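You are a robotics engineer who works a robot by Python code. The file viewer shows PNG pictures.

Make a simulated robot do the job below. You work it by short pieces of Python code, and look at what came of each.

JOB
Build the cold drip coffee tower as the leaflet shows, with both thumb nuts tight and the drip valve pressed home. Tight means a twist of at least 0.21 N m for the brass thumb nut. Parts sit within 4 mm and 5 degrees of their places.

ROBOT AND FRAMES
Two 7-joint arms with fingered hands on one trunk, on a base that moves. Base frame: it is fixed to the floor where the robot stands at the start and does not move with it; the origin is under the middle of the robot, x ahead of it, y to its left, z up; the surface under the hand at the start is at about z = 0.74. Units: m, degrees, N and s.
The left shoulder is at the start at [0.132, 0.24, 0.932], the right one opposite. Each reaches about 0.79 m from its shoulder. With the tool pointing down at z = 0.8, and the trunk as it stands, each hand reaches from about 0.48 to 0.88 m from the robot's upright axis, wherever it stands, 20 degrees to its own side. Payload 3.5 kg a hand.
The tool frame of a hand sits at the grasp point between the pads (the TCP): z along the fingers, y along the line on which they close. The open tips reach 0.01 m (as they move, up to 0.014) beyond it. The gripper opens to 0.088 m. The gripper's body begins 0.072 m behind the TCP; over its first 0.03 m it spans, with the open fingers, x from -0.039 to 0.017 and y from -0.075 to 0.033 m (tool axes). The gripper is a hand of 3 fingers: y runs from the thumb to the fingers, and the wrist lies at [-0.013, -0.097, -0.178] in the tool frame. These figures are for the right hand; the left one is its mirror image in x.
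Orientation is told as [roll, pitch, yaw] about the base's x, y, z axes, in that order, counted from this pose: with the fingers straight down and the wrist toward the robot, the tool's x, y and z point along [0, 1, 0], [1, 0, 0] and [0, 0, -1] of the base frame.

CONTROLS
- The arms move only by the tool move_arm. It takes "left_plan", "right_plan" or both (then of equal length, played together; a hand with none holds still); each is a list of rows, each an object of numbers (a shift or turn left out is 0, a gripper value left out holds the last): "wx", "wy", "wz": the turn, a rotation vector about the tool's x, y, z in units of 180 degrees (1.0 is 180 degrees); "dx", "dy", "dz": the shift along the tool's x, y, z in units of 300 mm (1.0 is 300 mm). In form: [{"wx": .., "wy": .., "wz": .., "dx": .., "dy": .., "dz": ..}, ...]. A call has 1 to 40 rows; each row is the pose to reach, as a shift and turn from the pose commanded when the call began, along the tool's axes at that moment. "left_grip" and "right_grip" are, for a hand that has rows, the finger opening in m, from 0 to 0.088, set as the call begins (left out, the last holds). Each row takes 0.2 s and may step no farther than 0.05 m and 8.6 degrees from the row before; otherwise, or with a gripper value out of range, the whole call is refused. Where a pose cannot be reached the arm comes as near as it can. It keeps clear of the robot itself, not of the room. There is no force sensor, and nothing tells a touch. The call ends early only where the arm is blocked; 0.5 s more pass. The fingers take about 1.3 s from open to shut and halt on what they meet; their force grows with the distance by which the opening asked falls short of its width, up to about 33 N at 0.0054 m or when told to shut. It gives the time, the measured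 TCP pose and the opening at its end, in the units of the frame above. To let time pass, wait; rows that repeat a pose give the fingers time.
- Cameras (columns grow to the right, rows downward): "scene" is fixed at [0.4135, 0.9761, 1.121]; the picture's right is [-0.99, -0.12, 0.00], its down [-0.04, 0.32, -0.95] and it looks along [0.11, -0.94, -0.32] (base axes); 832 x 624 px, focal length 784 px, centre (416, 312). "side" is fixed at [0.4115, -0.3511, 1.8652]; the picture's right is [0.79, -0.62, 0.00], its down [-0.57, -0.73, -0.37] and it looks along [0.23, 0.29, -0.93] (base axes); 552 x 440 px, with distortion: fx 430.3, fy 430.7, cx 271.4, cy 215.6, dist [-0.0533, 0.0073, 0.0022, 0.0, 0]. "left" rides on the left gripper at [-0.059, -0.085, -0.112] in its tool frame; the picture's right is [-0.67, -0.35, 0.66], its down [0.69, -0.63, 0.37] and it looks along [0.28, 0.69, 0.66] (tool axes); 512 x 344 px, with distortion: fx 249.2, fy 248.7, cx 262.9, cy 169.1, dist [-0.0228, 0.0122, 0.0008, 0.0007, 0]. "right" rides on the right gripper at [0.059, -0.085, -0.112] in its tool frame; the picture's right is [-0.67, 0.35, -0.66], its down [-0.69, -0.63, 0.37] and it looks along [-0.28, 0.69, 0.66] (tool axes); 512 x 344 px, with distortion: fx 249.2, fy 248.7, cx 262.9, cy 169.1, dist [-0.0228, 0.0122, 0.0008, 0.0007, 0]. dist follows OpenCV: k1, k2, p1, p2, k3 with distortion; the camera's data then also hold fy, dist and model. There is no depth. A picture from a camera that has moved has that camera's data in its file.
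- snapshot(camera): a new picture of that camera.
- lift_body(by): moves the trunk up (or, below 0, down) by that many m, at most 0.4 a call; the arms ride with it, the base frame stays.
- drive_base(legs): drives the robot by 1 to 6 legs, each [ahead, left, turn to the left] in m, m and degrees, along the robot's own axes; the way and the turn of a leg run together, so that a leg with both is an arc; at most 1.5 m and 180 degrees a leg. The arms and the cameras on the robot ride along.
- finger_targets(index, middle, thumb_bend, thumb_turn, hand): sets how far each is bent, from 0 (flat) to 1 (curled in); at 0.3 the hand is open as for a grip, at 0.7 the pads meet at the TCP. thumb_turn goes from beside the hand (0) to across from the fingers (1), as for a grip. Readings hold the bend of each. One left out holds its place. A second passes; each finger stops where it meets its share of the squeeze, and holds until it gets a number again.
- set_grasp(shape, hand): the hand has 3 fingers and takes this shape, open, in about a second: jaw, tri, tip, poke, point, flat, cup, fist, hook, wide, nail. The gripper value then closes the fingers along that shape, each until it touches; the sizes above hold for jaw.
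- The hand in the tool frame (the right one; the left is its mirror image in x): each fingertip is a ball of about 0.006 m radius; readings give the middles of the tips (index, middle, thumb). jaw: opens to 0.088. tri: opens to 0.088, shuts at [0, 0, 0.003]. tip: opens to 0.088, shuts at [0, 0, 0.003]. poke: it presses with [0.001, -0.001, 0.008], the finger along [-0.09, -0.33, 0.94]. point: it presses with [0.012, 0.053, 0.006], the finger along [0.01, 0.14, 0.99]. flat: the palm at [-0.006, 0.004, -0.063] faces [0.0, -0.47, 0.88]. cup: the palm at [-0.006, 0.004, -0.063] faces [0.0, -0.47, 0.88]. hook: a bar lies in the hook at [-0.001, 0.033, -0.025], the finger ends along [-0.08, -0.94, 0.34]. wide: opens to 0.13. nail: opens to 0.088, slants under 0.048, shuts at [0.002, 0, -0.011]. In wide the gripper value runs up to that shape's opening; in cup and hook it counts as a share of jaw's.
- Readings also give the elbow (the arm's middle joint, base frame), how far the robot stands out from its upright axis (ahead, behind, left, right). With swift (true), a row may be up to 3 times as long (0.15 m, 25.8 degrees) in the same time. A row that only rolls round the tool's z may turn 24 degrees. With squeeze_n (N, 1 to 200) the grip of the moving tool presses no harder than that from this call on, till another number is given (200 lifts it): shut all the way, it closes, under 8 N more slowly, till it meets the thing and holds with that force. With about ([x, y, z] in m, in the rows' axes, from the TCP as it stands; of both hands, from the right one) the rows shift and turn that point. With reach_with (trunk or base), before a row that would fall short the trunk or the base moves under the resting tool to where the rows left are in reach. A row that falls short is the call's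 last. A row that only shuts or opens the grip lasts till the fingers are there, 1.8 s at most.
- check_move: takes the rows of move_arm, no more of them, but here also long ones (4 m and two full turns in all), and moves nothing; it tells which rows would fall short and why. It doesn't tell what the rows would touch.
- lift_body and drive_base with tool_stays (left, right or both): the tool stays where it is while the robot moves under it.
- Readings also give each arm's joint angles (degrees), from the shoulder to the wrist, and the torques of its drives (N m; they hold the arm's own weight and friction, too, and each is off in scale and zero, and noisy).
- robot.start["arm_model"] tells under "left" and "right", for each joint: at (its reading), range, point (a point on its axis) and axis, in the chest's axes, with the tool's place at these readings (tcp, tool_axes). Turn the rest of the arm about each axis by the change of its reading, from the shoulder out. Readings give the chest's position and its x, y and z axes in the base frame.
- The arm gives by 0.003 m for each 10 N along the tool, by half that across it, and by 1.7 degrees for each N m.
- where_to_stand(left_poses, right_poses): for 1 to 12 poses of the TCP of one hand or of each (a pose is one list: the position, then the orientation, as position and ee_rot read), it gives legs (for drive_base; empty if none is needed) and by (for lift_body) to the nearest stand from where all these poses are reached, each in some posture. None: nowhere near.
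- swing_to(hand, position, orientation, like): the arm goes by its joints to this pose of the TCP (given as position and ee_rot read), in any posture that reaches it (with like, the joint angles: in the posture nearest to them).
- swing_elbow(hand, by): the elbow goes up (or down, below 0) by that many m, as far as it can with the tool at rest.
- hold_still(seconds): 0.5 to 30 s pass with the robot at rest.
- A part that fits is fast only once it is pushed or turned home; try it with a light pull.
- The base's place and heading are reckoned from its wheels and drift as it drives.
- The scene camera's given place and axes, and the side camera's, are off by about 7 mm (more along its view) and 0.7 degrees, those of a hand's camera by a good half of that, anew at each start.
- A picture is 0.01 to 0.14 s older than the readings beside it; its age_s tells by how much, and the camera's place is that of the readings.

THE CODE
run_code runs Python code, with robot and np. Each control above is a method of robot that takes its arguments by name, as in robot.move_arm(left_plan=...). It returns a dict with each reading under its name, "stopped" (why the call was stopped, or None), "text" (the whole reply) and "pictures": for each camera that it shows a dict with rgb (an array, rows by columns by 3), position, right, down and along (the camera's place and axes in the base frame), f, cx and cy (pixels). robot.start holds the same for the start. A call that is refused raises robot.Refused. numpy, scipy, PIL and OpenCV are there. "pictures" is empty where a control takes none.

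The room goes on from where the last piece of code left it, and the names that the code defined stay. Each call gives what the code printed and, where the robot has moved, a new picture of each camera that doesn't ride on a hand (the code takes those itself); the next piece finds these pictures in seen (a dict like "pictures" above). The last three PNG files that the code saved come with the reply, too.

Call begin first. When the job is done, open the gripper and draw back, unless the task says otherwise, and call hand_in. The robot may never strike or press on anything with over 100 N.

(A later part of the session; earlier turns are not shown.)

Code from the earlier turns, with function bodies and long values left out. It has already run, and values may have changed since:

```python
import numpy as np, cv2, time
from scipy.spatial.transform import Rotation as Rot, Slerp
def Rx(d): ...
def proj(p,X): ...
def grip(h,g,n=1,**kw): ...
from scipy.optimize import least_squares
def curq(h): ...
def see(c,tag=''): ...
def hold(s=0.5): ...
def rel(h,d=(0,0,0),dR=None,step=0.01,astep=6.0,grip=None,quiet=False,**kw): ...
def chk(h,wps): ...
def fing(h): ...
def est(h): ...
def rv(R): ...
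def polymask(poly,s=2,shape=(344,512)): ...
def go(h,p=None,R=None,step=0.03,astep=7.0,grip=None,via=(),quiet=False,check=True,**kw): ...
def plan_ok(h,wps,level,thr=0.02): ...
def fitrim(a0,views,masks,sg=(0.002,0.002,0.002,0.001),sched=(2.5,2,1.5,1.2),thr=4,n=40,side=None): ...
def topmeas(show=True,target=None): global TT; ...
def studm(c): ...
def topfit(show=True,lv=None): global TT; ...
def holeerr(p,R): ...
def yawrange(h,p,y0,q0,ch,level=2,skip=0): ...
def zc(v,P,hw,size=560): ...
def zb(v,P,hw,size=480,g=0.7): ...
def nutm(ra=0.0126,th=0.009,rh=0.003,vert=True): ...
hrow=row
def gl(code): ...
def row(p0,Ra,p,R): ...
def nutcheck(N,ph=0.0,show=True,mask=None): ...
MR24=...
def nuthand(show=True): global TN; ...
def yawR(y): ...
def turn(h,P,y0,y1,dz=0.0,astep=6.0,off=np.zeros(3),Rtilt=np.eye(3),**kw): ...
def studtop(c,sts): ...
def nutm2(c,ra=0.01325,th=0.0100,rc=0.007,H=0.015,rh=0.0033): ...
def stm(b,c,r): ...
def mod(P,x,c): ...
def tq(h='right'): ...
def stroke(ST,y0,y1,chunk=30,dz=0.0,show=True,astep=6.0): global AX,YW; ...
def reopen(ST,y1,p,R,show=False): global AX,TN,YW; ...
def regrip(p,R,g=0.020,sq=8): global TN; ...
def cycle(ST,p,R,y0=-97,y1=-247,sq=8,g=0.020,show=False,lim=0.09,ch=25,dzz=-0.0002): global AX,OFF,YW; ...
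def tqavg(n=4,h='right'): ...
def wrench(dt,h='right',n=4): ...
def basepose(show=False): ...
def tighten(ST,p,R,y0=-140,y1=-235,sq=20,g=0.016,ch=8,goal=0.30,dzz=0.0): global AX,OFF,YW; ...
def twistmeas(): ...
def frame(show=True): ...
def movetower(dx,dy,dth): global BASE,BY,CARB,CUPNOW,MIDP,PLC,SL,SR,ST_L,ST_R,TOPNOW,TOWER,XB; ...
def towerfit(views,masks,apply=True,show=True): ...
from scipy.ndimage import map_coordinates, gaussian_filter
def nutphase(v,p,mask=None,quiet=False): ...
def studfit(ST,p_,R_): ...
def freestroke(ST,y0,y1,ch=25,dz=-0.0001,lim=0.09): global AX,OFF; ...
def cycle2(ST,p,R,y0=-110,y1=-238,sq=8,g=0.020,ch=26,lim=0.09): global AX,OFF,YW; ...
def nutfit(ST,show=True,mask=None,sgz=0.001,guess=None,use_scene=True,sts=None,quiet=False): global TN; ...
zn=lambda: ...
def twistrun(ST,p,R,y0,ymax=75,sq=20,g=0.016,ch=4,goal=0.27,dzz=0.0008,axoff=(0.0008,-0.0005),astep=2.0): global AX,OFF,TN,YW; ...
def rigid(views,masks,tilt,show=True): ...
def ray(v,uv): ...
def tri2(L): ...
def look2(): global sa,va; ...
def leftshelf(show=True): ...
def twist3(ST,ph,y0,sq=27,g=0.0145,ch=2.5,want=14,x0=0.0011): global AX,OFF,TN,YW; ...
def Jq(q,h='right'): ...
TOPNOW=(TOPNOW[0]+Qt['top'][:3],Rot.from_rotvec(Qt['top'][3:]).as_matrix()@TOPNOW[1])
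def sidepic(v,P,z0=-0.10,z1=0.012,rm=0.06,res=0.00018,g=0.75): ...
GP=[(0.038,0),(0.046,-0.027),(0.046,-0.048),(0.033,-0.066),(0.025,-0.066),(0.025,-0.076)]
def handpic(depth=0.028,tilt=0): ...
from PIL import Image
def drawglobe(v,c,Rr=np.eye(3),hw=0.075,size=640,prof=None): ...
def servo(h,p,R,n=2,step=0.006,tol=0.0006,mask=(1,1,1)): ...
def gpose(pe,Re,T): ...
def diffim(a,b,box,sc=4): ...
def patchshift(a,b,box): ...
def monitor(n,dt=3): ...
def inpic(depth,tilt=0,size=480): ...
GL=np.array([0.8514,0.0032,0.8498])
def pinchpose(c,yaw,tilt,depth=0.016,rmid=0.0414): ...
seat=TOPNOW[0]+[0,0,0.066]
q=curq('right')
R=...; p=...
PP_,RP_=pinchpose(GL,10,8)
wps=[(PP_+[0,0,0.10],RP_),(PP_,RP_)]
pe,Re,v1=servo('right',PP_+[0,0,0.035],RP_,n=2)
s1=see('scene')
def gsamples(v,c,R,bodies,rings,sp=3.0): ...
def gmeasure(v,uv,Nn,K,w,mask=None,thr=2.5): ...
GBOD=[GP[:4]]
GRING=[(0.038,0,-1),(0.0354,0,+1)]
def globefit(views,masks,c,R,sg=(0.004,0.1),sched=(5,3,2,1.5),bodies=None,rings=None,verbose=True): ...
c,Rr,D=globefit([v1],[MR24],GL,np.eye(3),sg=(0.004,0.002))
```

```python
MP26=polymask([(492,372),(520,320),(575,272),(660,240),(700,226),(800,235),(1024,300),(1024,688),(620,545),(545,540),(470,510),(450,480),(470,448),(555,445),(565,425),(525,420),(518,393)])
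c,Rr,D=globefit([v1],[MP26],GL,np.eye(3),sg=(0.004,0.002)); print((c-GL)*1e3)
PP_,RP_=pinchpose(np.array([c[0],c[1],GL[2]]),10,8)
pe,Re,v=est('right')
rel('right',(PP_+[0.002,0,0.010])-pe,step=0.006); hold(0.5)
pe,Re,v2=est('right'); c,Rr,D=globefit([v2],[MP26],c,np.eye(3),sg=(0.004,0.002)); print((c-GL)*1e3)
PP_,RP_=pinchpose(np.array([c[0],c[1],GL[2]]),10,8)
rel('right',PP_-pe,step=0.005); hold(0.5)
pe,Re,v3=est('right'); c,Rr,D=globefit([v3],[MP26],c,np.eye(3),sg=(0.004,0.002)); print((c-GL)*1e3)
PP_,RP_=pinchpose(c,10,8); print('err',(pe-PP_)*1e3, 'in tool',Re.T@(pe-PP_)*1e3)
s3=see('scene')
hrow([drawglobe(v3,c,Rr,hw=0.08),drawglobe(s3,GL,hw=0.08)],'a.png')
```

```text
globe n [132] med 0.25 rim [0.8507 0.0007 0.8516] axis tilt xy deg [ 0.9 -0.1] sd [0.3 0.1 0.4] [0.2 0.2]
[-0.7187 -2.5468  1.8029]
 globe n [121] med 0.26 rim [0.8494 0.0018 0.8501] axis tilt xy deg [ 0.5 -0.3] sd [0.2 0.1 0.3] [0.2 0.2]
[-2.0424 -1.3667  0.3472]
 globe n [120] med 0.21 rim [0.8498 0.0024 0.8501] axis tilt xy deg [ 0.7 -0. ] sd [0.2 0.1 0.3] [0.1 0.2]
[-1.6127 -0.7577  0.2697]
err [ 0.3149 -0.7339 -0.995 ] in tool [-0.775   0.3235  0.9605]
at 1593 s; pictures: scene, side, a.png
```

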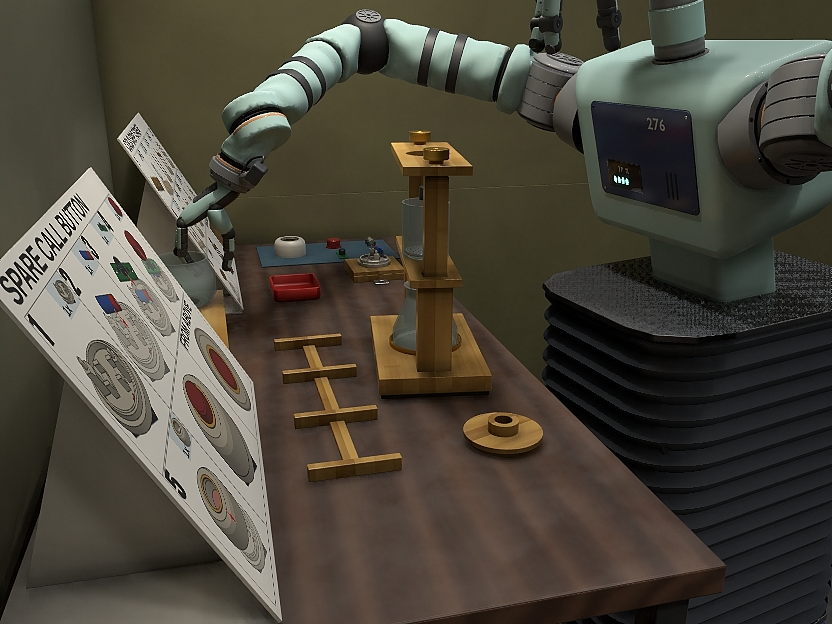

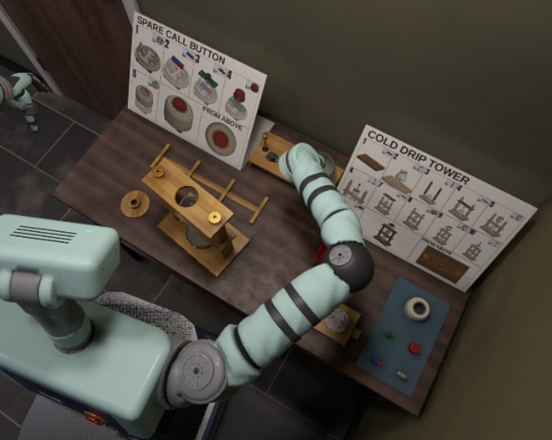

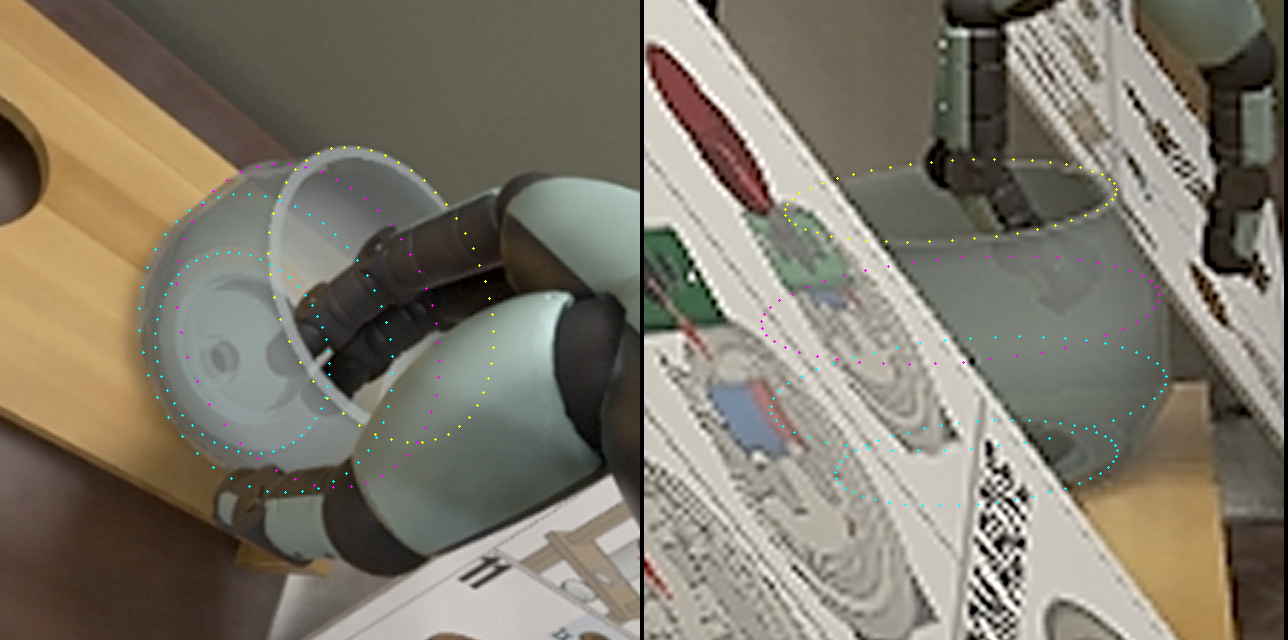

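```python
grip('right',0.010,n=4,squeeze_n=20); hold(0.5); fing('right')
grip('right',0.0,n=6,squeeze_n=20); hold(1.0); fing('right')
pe,Re,v=est('right'); s=see('scene'); print('err',Re.T@(pe-PP_)*1e3)
Image.fromarray(v['rgb']).resize((1024,688),Image.LANCZOS).save('b.png')
hrow([drawglobe(v,c,Rr,hw=0.08),drawglobe(s,GL,hw=0.08)],'a.png')
```

```text
gap 0.0105 bend [0.65, 0.65, 0.65, 1.0] tips [[0.0071, 0.0106, 0.0025], [-0.0073, 0.011, 0.0025], [0.0002, -0.0119, 0.0028]]
  gap 0.0017 bend [0.71, 0.7, 0.7, 1.0] tips [[0.0046, 0.0049, 0.0028], [-0.0116, 0.0055, 0.0024], [-0.0022, -0.005, 0.002]]
err [-0.191   0.5773  0.9524]
at 1598 s; pictures: scene, side, b.png, a.png
```

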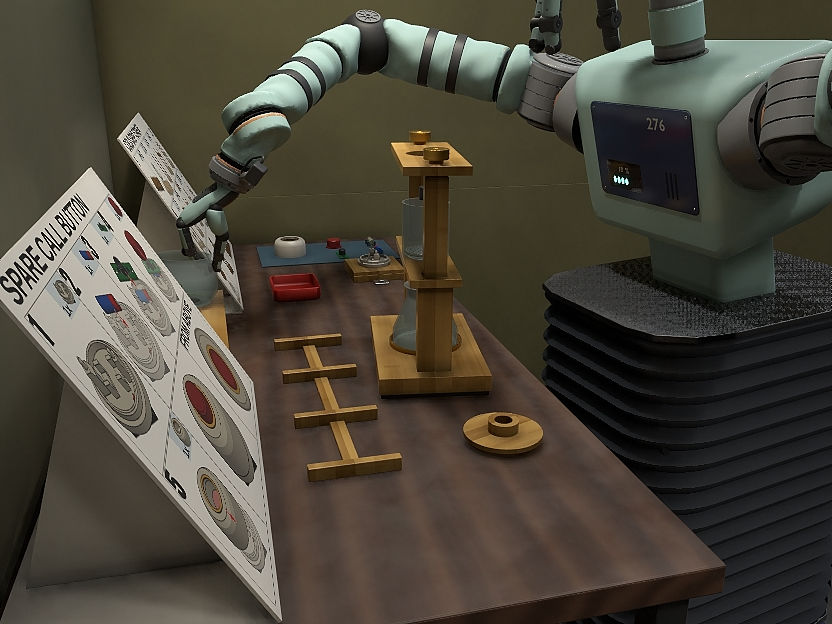

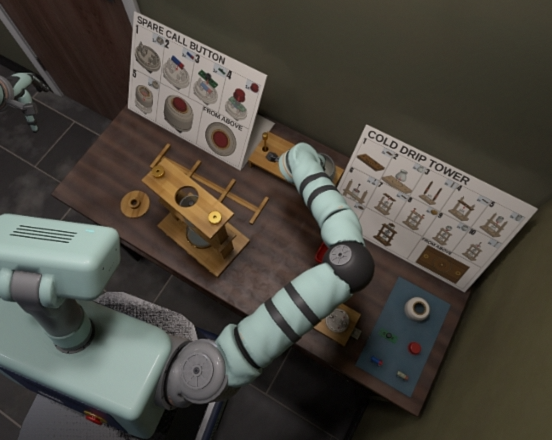

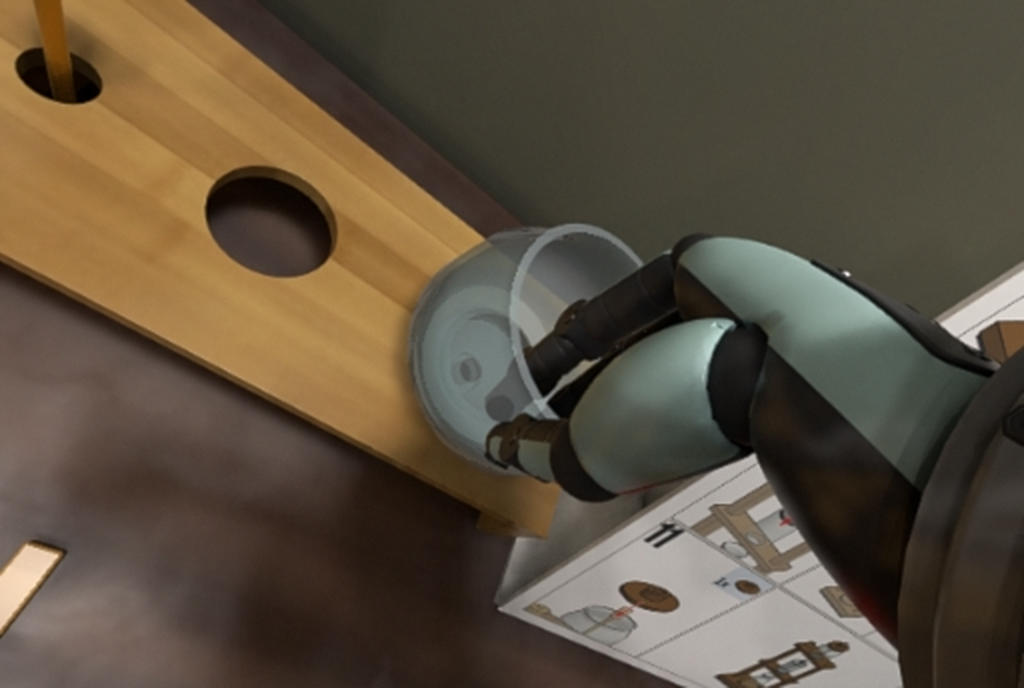

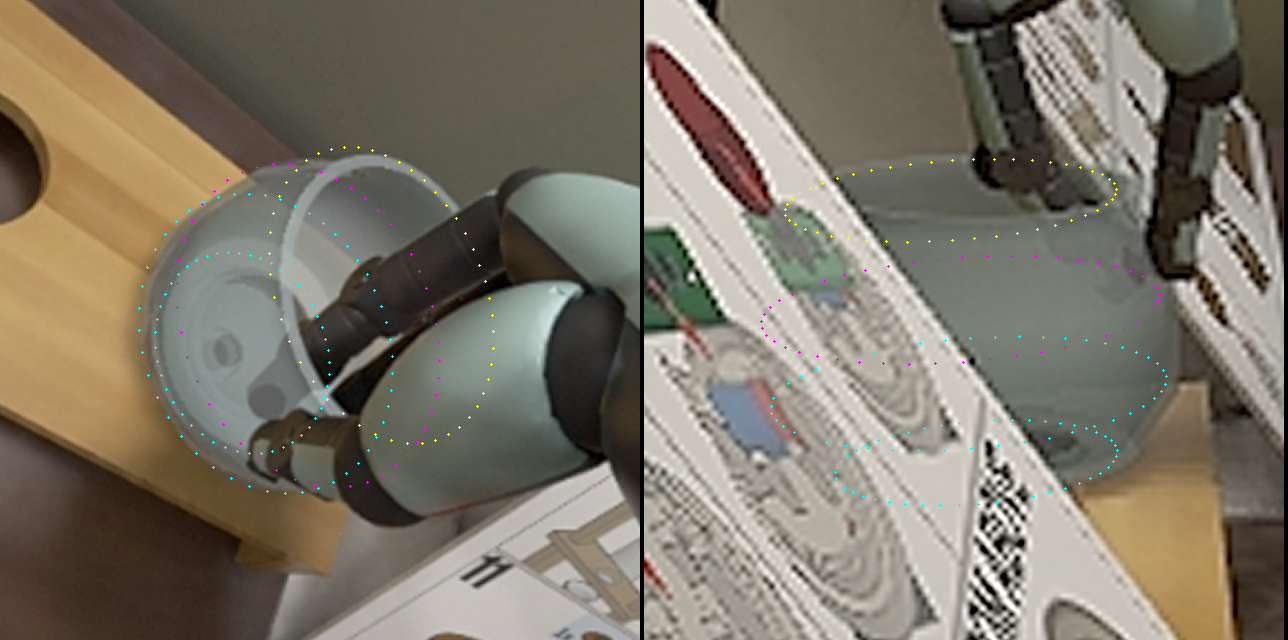

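```python
MP0=polymask([(478,440),(492,412),(535,410),(520,380),(520,345),(565,295),(660,245),(700,226),(800,235),(1024,300),(1024,688),(620,510),(560,500),(490,475)])
def scenemask(s,pe,Re,leaf=True):
    m=np.zeros(s['rgb'].shape[:2],np.uint8)
    if leaf: cv2.fillPoly(m,[np.array([(0,260),(92,163),(262,385),(285,624),(0,624)],np.int32)],1)
    chains=[[(0,-0.006,0.003),(0,-0.02,-0.018),(0,-0.028,-0.045),(0,-0.025,-0.085)],[(0.007,0.006,0.003),(0.007,0.02,-0.008),(0.007,0.03,-0.03),(0.007,0.022,-0.07)],[(-0.009,0.006,0.003),(-0.009,0.02,-0.008),(-0.012,0.035,-0.03),(-0.012,0.025,-0.07)]]
    for ch_ in chains:
        uv=proj(s,pe+np.array(ch_)@Re.T); th=int(2*0.011*s['f']/np.linalg.norm(pe-np.array(s['position'])))+2
        cv2.polylines(m,[np.round(uv).astype(np.int32)],False,1,th)
    return m>0
def gmeas(T,scene=True,show=True,sg=(0.004,0.1),sched=(7,5,3,2,1.5),extra=()):
    pe,Re,v=est('right'); s=see('scene'); c,Rr=gpose(pe,Re,T)
    vs_=[v]+([s] if scene else [])+[e[0] for e in extra]; ms=[MP0]+([scenemask(s,pe,Re)] if scene else [])+[e[1] for e in extra]
    c,Rr,D=globefit(vs_,ms,c,Rr,sg=sg,sched=sched)
    T=(Re.T@(c-pe),Re.T@Rr); print('  in tool',np.round(T[0]*1e3,1),'axis',np.round(np.degrees(T[1][:2,2]),1),' neck',np.round(c+Rr@[0,0,-0.070],4))
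    if show: hrow([drawglobe(v,c,Rr,hw=0.08),drawglobe(s,c,Rr,hw=0.08)]+[drawglobe(e[0],c,Rr,hw=0.08) for e in extra],'a.png')
    return T,c,Rr,pe,Re,v,s
TG=(Re.T@(c-pe),Re.T@np.eye(3))
TG,c,Rr,pe,Re,v,s=gmeas(TG,scene=False)
rel('right',(0,0,0.004),step=0.002); hold(0.8); fing('right')
TG,c,Rr,pe,Re,v,s=gmeas(TG,scene=False)
```

```text
globe n [116] med 0.32 rim [ 0.8495 -0.0017  0.8503] axis tilt xy deg [-2.9 -4.1] sd [0.3 0.1 0.3] [0.2 0.3]
  in tool [ -3.8  37.1 -19.7] axis [ -3.6 -11.6]  neck [0.8531 0.0034 0.7806]
  gap 0.0004 bend [0.7, 0.7, 0.7, 1.0] tips [[0.006, 0.0071, 0.0027], [-0.0064, 0.0066, 0.003], [-0.0006, -0.0035, 0.0008]]
 globe n [130] med 0.3 rim [0.8509 0.0037 0.8522] axis tilt xy deg [-2.7 -1. ] sd [0.2 0.1 0.2] [0.3 0.2]
  in tool [  1.2  40.1 -17.9] axis [ -0.6 -10.8]  neck [0.8541 0.005  0.7823]
at 1599 s; pictures: scene, side, a.png
```

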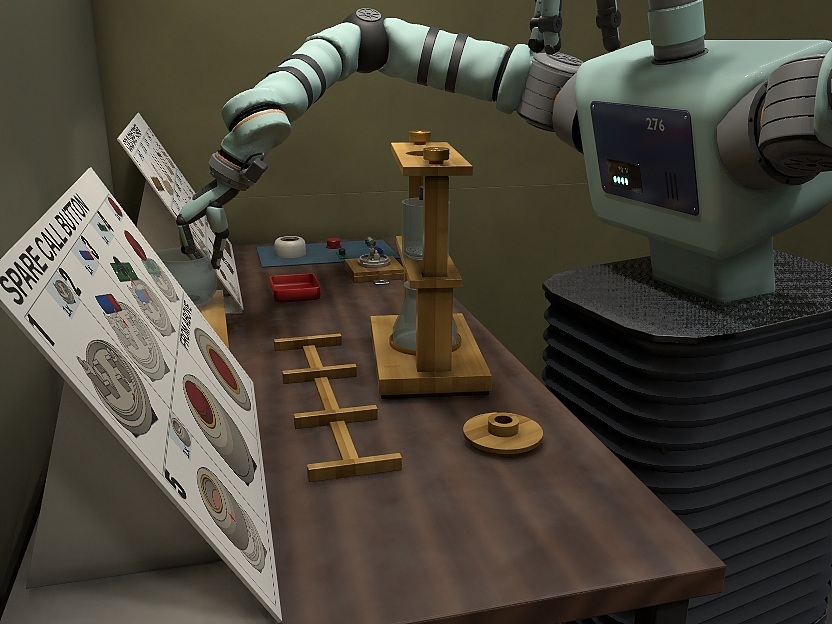

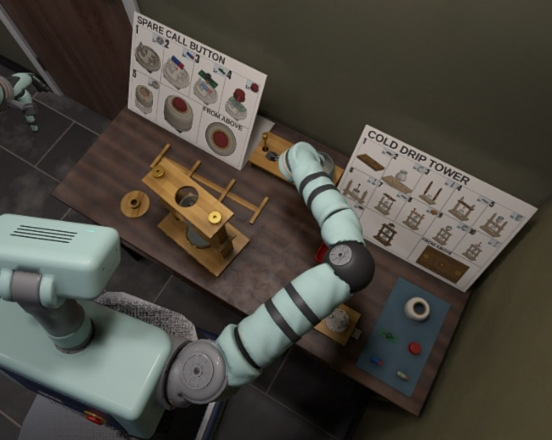

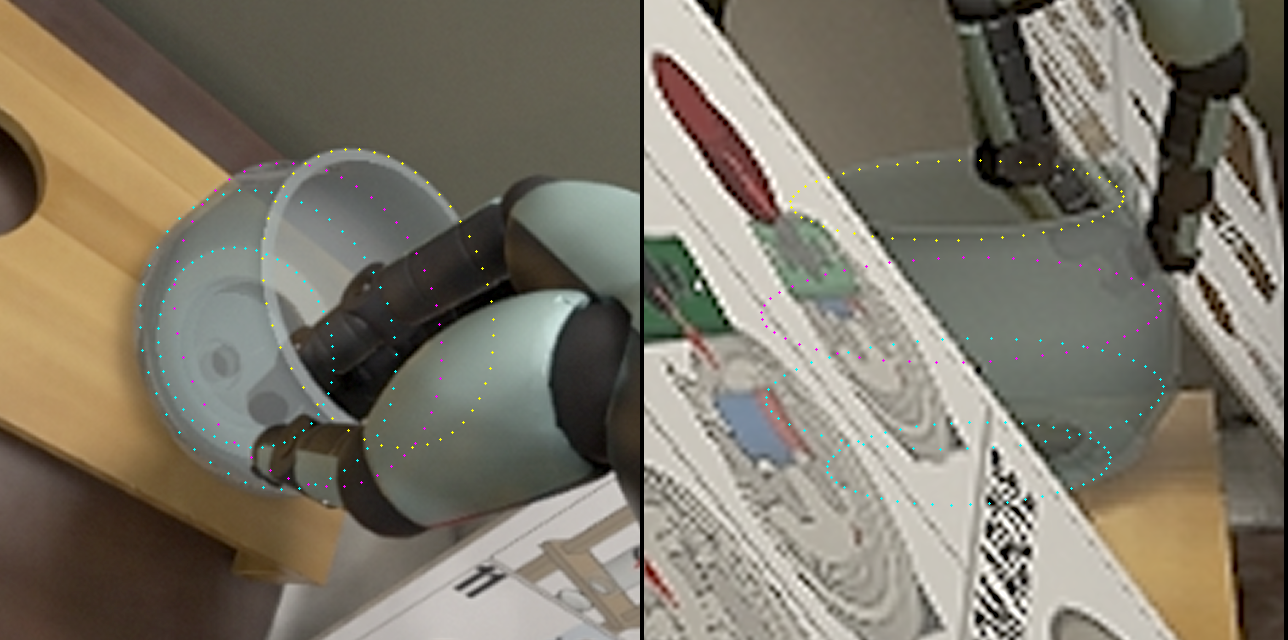

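```python
rel('right',(0,0,0.005),step=0.002); hold(0.8); fing('right')
TG,c,Rr,pe,Re,v,s=gmeas(TG,scene=False,show=False)
for i in range(8):
    hold(3); fing('right')
    TG,c,Rr,pe,Re,v,s=gmeas(TG,scene=False,show=(i==7))
```

```text
gap 0.0007 bend [0.7, 0.7, 0.7, 1.0] tips [[0.0059, 0.0052, 0.003], [-0.0092, 0.0054, 0.0032], [-0.0024, -0.0044, 0.0012]]
 globe n [128] med 0.29 rim [0.8502 0.002  0.8571] axis tilt xy deg [-2.6 -2. ] sd [0.2 0.1 0.3] [0.3 0.2]
  in tool [  0.2  39.1 -18.1] axis [ -1.6 -10.9]  neck [0.8534 0.0045 0.7873]
  gap 0.0007 bend [0.7, 0.7, 0.7, 1.0] tips [[0.0059, 0.0052, 0.003], [-0.0092, 0.0054, 0.0032], [-0.0024, -0.0044, 0.0012]]
 globe n [127] med 0.28 rim [0.8502 0.002  0.857 ] axis tilt xy deg [-2.6 -2. ] sd [0.2 0.1 0.3] [0.3 0.2]
  in tool [  0.2  39.1 -18.1] axis [ -1.6 -10.9]  neck [0.8533 0.0045 0.7871]
  gap 0.0008 bend [0.7, 0.7, 0.7, 1.0] tips [[0.0059, 0.0052, 0.003], [-0.0092, 0.0054, 0.0032], [-0.0007, -0.0053, 0.002]]
 globe n [125] med 0.28 rim [0.8504 0.0016 0.8568] axis tilt xy deg [-2.8 -2. ] sd [0.2 0.1 0.3] [0.3 0.2]
  in tool [ -0.2  39.3 -17.9] axis [ -1.6 -11.1]  neck [0.8538 0.0041 0.7869]
  gap 0.0008 bend [0.7, 0.7, 0.7, 1.0] tips [[0.0059, 0.0052, 0.003], [-0.0092, 0.0054, 0.0032], [-0.0007, -0.0053, 0.002]]
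 globe n [126] med 0.3 rim [0.8504 0.0017 0.8569] axis tilt xy deg [-2.6 -2.1] sd [0.2 0.1 0.3] [0.3 0.2]
  in tool [ -0.2  39.2 -18. ] axis [ -1.7 -11. ]  neck [0.8536 0.0042 0.787 ]
  gap 0.0008 bend [0.7, 0.7, 0.7, 1.0] tips [[0.0059, 0.0052, 0.003], [-0.0092, 0.0054, 0.0032], [-0.0007, -0.0053, 0.002]]
 globe n [127] med 0.28 rim [0.8503 0.0016 0.8569] axis tilt xy deg [-2.6 -2.1] sd [0.2 0.1 0.3] [0.3 0.2]
  in tool [ -0.2  39.2 -18. ] axis [ -1.7 -11. ]  neck [0.8535 0.0042 0.7871]
  gap 0.0008 bend [0.7, 0.7, 0.7, 1.0] tips [[0.0059, 0.0052, 0.003], [-0.0081, 0.0048, 0.0031], [-0.0007, -0.0053, 0.002]]
 globe n [124] med 0.27 rim [0.8503 0.0022 0.8567] axis tilt xy deg [-2.8 -2.1] sd [0.2 0.1 0.3] [0.3 0.2]
  in tool [  0.3  39.2 -17.9] axis [ -1.6 -11.1]  neck [0.8537 0.0047 0.7868]
  gap 0.0008 bend [0.7, 0.7, 0.7, 1.0] tips [[0.0059, 0.0052, 0.003], [-0.0081, 0.0048, 0.0031], [-0.0007, -0.0053, 0.002]]
 globe n [127] med 0.27 rim [0.8502 0.002  0.8569] axis tilt xy deg [-2.7 -1.8] sd [0.2 0.1 0.3] [0.3 0.2]
  in tool [  0.1  39.1 -18.1] axis [ -1.4 -11. ]  neck [0.8536 0.0042 0.787 ]
  gap 0.0008 bend [0.7, 0.7, 0.7, 1.0] tips [[0.0059, 0.0052, 0.003], [-0.0081, 0.0048, 0.0031], [-0.0007, -0.0053, 0.002]]
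 globe n [125] med 0.24 rim [0.8502 0.0019 0.857 ] axis tilt xy deg [-2.8 -1.8] sd [0.2 0.1 0.3] [0.3 0.2]
  in tool [  0.1  39.  -18.1] axis [ -1.3 -11. ]  neck [0.8536 0.0041 0.7871]
  gap 0.0008 bend [0.7, 0.7, 0.7, 1.0] tips [[0.0059, 0.0052, 0.003], [-0.0081, 0.0048, 0.0031], [-0.0007, -0.0053, 0.002]]
 globe n [126] med 0.25 rim [0.8503 0.0019 0.8568] axis tilt xy deg [-2.8 -1.9] sd [0.2 0.1 0.3] [0.3 0.2]
  in tool [  0.1  39.2 -18. ] axis [ -1.5 -11.1]  neck [0.8537 0.0042 0.787 ]
at 1625 s; pictures: scene, side, a.png
```

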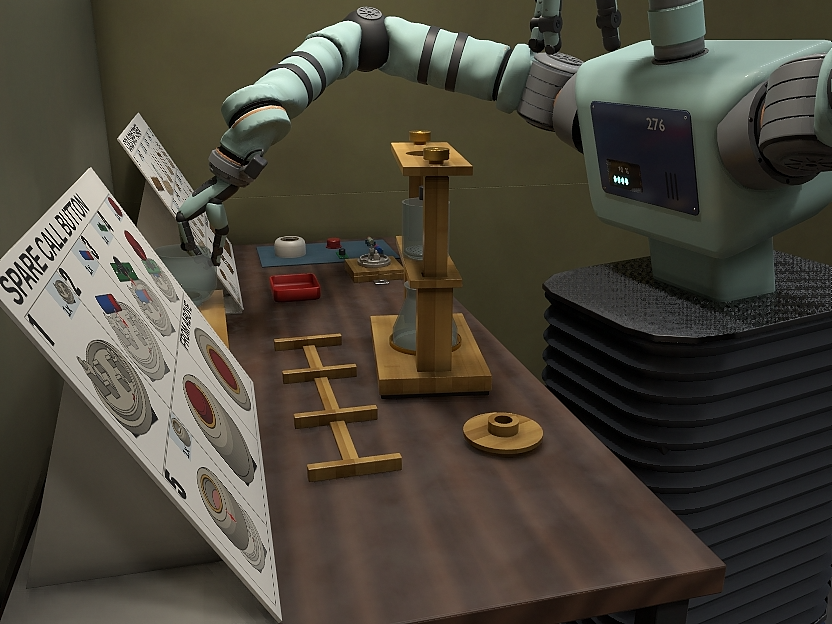

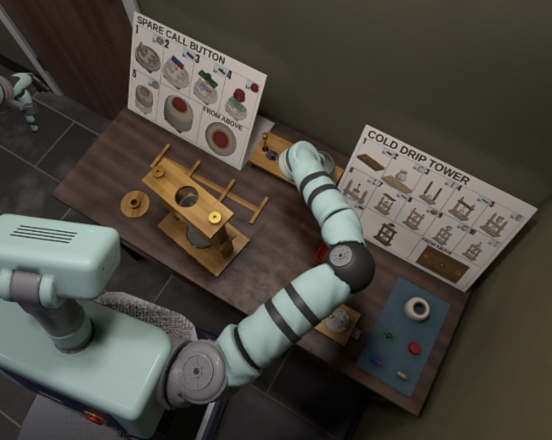

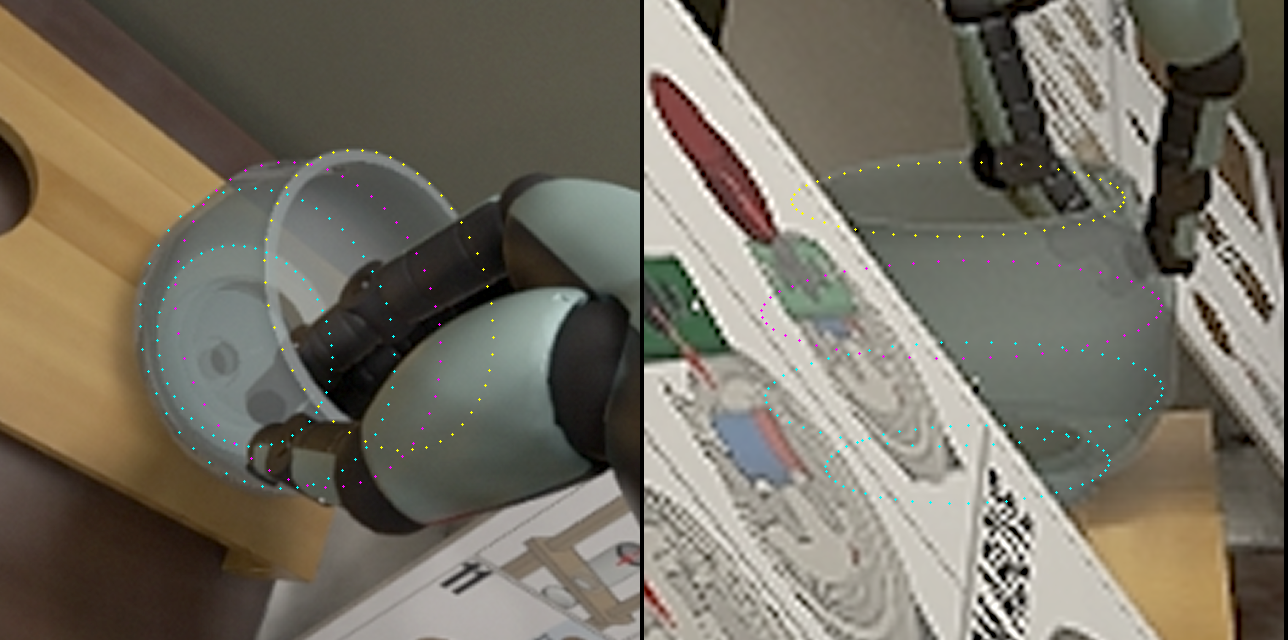

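```python
rel('right',(-0.0015,0,0.008),step=0.002); hold(0.5)
TG,c,Rr,pe,Re,v,s=gmeas(TG,scene=False,show=False)
rel('right',(0,0,0.03),step=0.004); hold(0.5)
TG,c,Rr,pe,Re,v,s=gmeas(TG,scene=False,show=False)
rel('right',(0,0,0.04),step=0.008); hold(0.5); fing('right')
TG,c,Rr,pe,Re,v,s=gmeas(TG,scene=False,show=True)
```

```text
globe n [130] med 0.32 rim [0.8487 0.0012 0.864 ] axis tilt xy deg [3.5 0.1] sd [0.2 0.1 0.3] [0.3 0.2]
  in tool [  0.2  39.1 -16.2] axis [-0.6 -4.7]  neck [0.8445 0.0011 0.7942]
 globe n [130] med 0.29 rim [0.8493 0.0002 0.8928] axis tilt xy deg [6.8 1.2] sd [0.3 0.1 0.3] [0.3 0.2]
  in tool [ -0.3  38.4 -15.3] axis [-0.1 -1.3]  neck [ 0.841  -0.0013  0.8233]
  gap 0.0007 bend [0.7, 0.7, 0.7, 1.0] tips [[0.0064, 0.0065, 0.0032], [-0.0076, 0.0064, 0.0035], [-0.0007, -0.0041, 0.0007]]
 globe n [131] med 0.26 rim [ 0.8494 -0.0003  0.9308] axis tilt xy deg [11.  2.] sd [0.2 0.1 0.3] [0.3 0.2]
  in tool [ -0.8  39.9 -12.1] axis [-0.1  3.1]  neck [ 0.836  -0.0027  0.8621]
at 1632 s; pictures: scene, side, a.png
```

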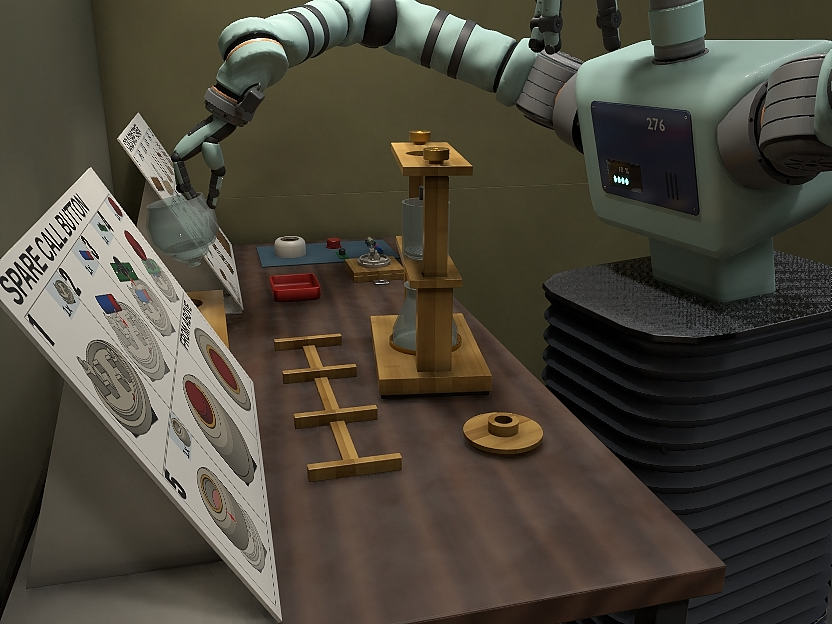

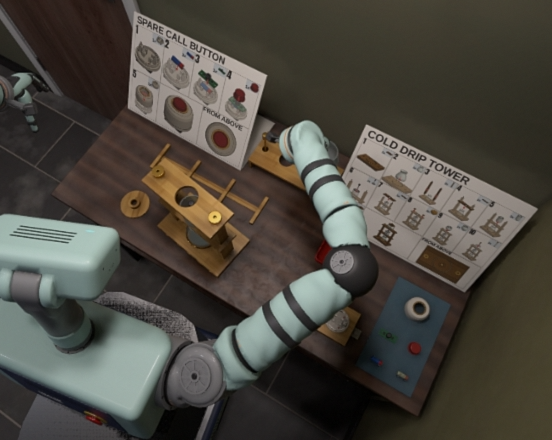

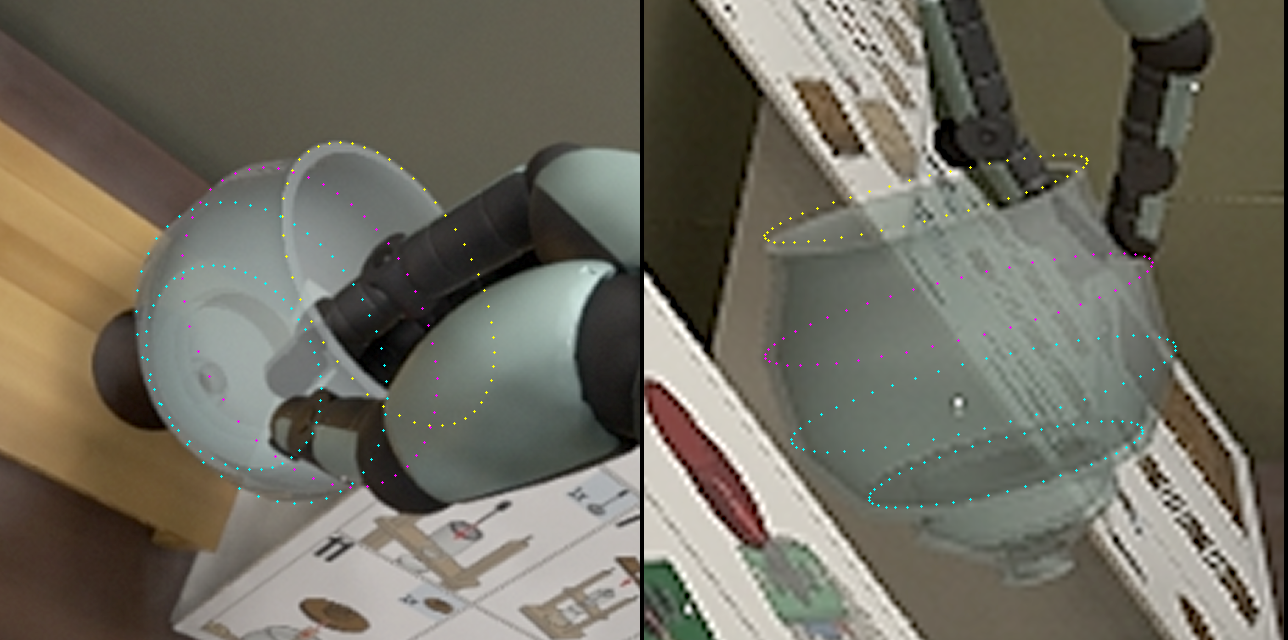

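```python
for i in range(4):
    hold(2); fing('right')
    TG,c,Rr,pe,Re,v,s=gmeas(TG,scene=False,show=(i==3))
```

```text
gap 0.0003 bend [0.7, 0.7, 0.71, 1.0] tips [[0.0064, 0.0065, 0.0032], [-0.0105, 0.0047, 0.0032], [-0.0008, -0.0048, 0.0019]]
 globe n [126] med 0.32 rim [ 0.8494 -0.002   0.9302] axis tilt xy deg [11.   1.2] sd [0.2 0.1 0.2] [0.3 0.2]
  in tool [ -2.4  39.6 -11.5] axis [-0.9  2.9]  neck [ 0.836  -0.0034  0.8615]
  gap 0.0003 bend [0.7, 0.7, 0.71, 1.0] tips [[0.0064, 0.0065, 0.0032], [-0.0097, 0.0062, 0.0037], [-0.0015, -0.0041, 0.0024]]
 globe n [124] med 0.33 rim [ 0.8494 -0.0016  0.93  ] axis tilt xy deg [11.   0.8] sd [0.2 0.1 0.2] [0.3 0.2]
  in tool [ -2.1  39.8 -11.3] axis [-1.2  2.9]  neck [ 0.836  -0.0027  0.8613]
  gap 0.0002 bend [0.7, 0.7, 0.71, 1.0] tips [[0.005, 0.0053, 0.0028], [-0.007, 0.0043, 0.0032], [-0.002, -0.0046, 0.0015]]
 globe n [124] med 0.28 rim [0.8491 0.0017 0.9278] axis tilt xy deg [14.2  0.1] sd [0.2 0.1 0.2] [0.2 0.2]
  in tool [ 1.1 40.3 -9.2] axis [-2.5  6. ]  neck [0.8317 0.0016 0.86  ]
  gap 0.0003 bend [0.7, 0.7, 0.71, 1.0] tips [[0.0059, 0.0062, 0.0028], [-0.0091, 0.0052, 0.0034], [-0.0013, -0.0038, 0.0014]]
 globe n [125] med 0.3 rim [ 0.8491 -0.0017  0.9301] axis tilt xy deg [10.7 -0.3] sd [0.2 0.1 0.2] [0.2 0.2]
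  in tool [ -2.2  39.4 -11.4] axis [-2.3  2.4]  neck [ 0.836  -0.0014  0.8614]
at 1640 s; pictures: scene, side, a.png
```

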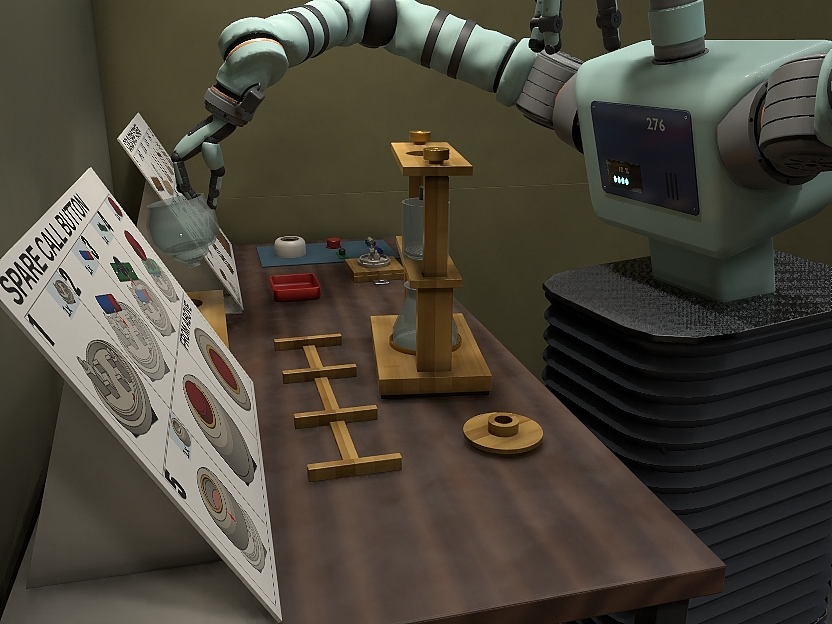

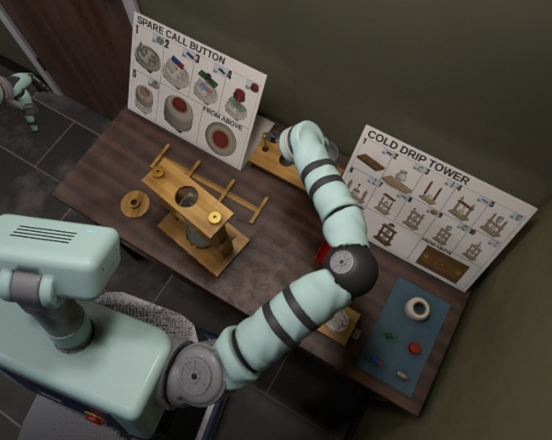

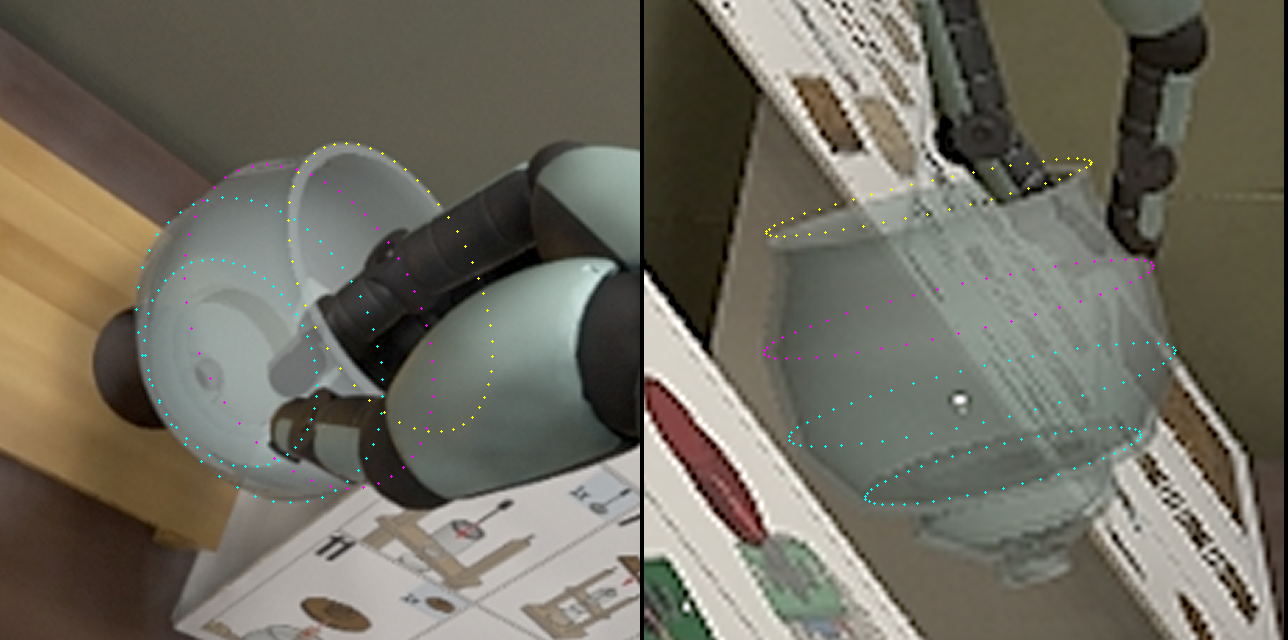

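```python
rel('right',(0,0,0.0),squeeze_n=200); hold(1.0)
for i in range(8):
    hold(2); fing('right')
    TG,c,Rr,pe,Re,v,s=gmeas(TG,scene=False,show=(i==7))
```

```text
gap 0.0 bend [0.71, 0.7, 0.71, 1.0] tips [[0.008, 0.005, 0.003], [-0.0074, 0.0044, 0.0027], [-0.0009, -0.0036, 0.0003]]
 globe n [128] med 0.29 rim [0.8477 0.0025 0.932 ] axis tilt xy deg [10.3 -0.7] sd [0.3 0.1 0.3] [0.3 0.2]
  in tool [  2.3  38.5 -13.2] axis [-2.6  1.9]  neck [0.8351 0.0034 0.8632]
  gap 0.0 bend [0.71, 0.7, 0.7, 1.0] tips [[0.008, 0.005, 0.003], [-0.0074, 0.0044, 0.0027], [-0.0009, -0.0036, 0.0003]]
 globe n [135] med 0.29 rim [0.8479 0.0023 0.9317] axis tilt xy deg [10.2 -1.1] sd [0.3 0.1 0.3] [0.2 0.2]
  in tool [  2.1  38.7 -12.9] axis [-3.   1.8]  neck [0.8354 0.0036 0.8629]
  gap 0.0 bend [0.71, 0.71, 0.71, 1.0] tips [[0.008, 0.005, 0.003], [-0.0073, 0.0037, 0.0034], [0.0005, -0.0041, 0.0014]]
 globe n [133] med 0.28 rim [0.848  0.0016 0.932 ] axis tilt xy deg [ 9.1 -0.8] sd [0.2 0.1 0.3] [0.3 0.2]
  in tool [  1.3  38.6 -13.1] axis [-2.5  0.7]  neck [0.8368 0.0026 0.8629]
  gap 0.0 bend [0.7, 0.71, 0.71, 1.0] tips [[0.008, 0.005, 0.003], [-0.0068, 0.0039, 0.0019], [0.0005, -0.0041, 0.0014]]
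 globe n [131] med 0.31 rim [0.8479 0.0014 0.9322] axis tilt xy deg [ 8.9 -0.9] sd [0.3 0.1 0.3] [0.3 0.2]
  in tool [  1.1  38.5 -13.3] axis [-2.6  0.5]  neck [0.837  0.0025 0.863 ]
  gap 0.0 bend [0.7, 0.71, 0.71, 1.0] tips [[0.008, 0.005, 0.003], [-0.0068, 0.0039, 0.0019], [0.001, -0.0037, 0.0011]]
 globe n [132] med 0.28 rim [0.8483 0.0013 0.9318] axis tilt xy deg [ 9.1 -0.6] sd [0.2 0.1 0.3] [0.3 0.2]
  in tool [  0.9  38.9 -13. ] axis [-2.3  0.7]  neck [0.8372 0.002  0.8627]
  gap 0.0 bend [0.7, 0.71, 0.71, 1.0] tips [[0.0065, 0.0048, 0.0027], [-0.0065, 0.0028, 0.0022], [0.0006, -0.003, 0.0005]]
 globe n [128] med 0.32 rim [0.8488 0.0013 0.9303] axis tilt xy deg [10.8 -0.2] sd [0.3 0.1 0.3] [0.3 0.2]
  in tool [  0.9  39.6 -11.5] axis [-2.3  2.5]  neck [0.8356 0.0016 0.8615]
  gap 0.0 bend [0.7, 0.71, 0.71, 1.0] tips [[0.0065, 0.0048, 0.0027], [-0.0072, 0.0033, 0.0025], [0.0003, -0.003, 0.0016]]
 globe n [124] med 0.25 rim [0.8488 0.0016 0.9296] axis tilt xy deg [11.5 -1.7] sd [0.2 0.1 0.3] [0.2 0.2]
  in tool [  1.2  39.8 -11. ] axis [-3.9  3. ]  neck [0.8347 0.0037 0.8611]
  gap 0.0 bend [0.7, 0.71, 0.71, 1.0] tips [[0.0065, 0.0048, 0.0027], [-0.0072, 0.0033, 0.0025], [0.0003, -0.003, 0.0016]]
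 globe n [126] med 0.27 rim [0.8488 0.0016 0.9297] axis tilt xy deg [11.5 -1.8] sd [0.2 0.1 0.2] [0.3 0.2]
  in tool [  1.2  39.8 -11. ] axis [-3.9  3. ]  neck [0.8347 0.0038 0.8612]
at 1657 s; pictures: scene, side, a.png
```

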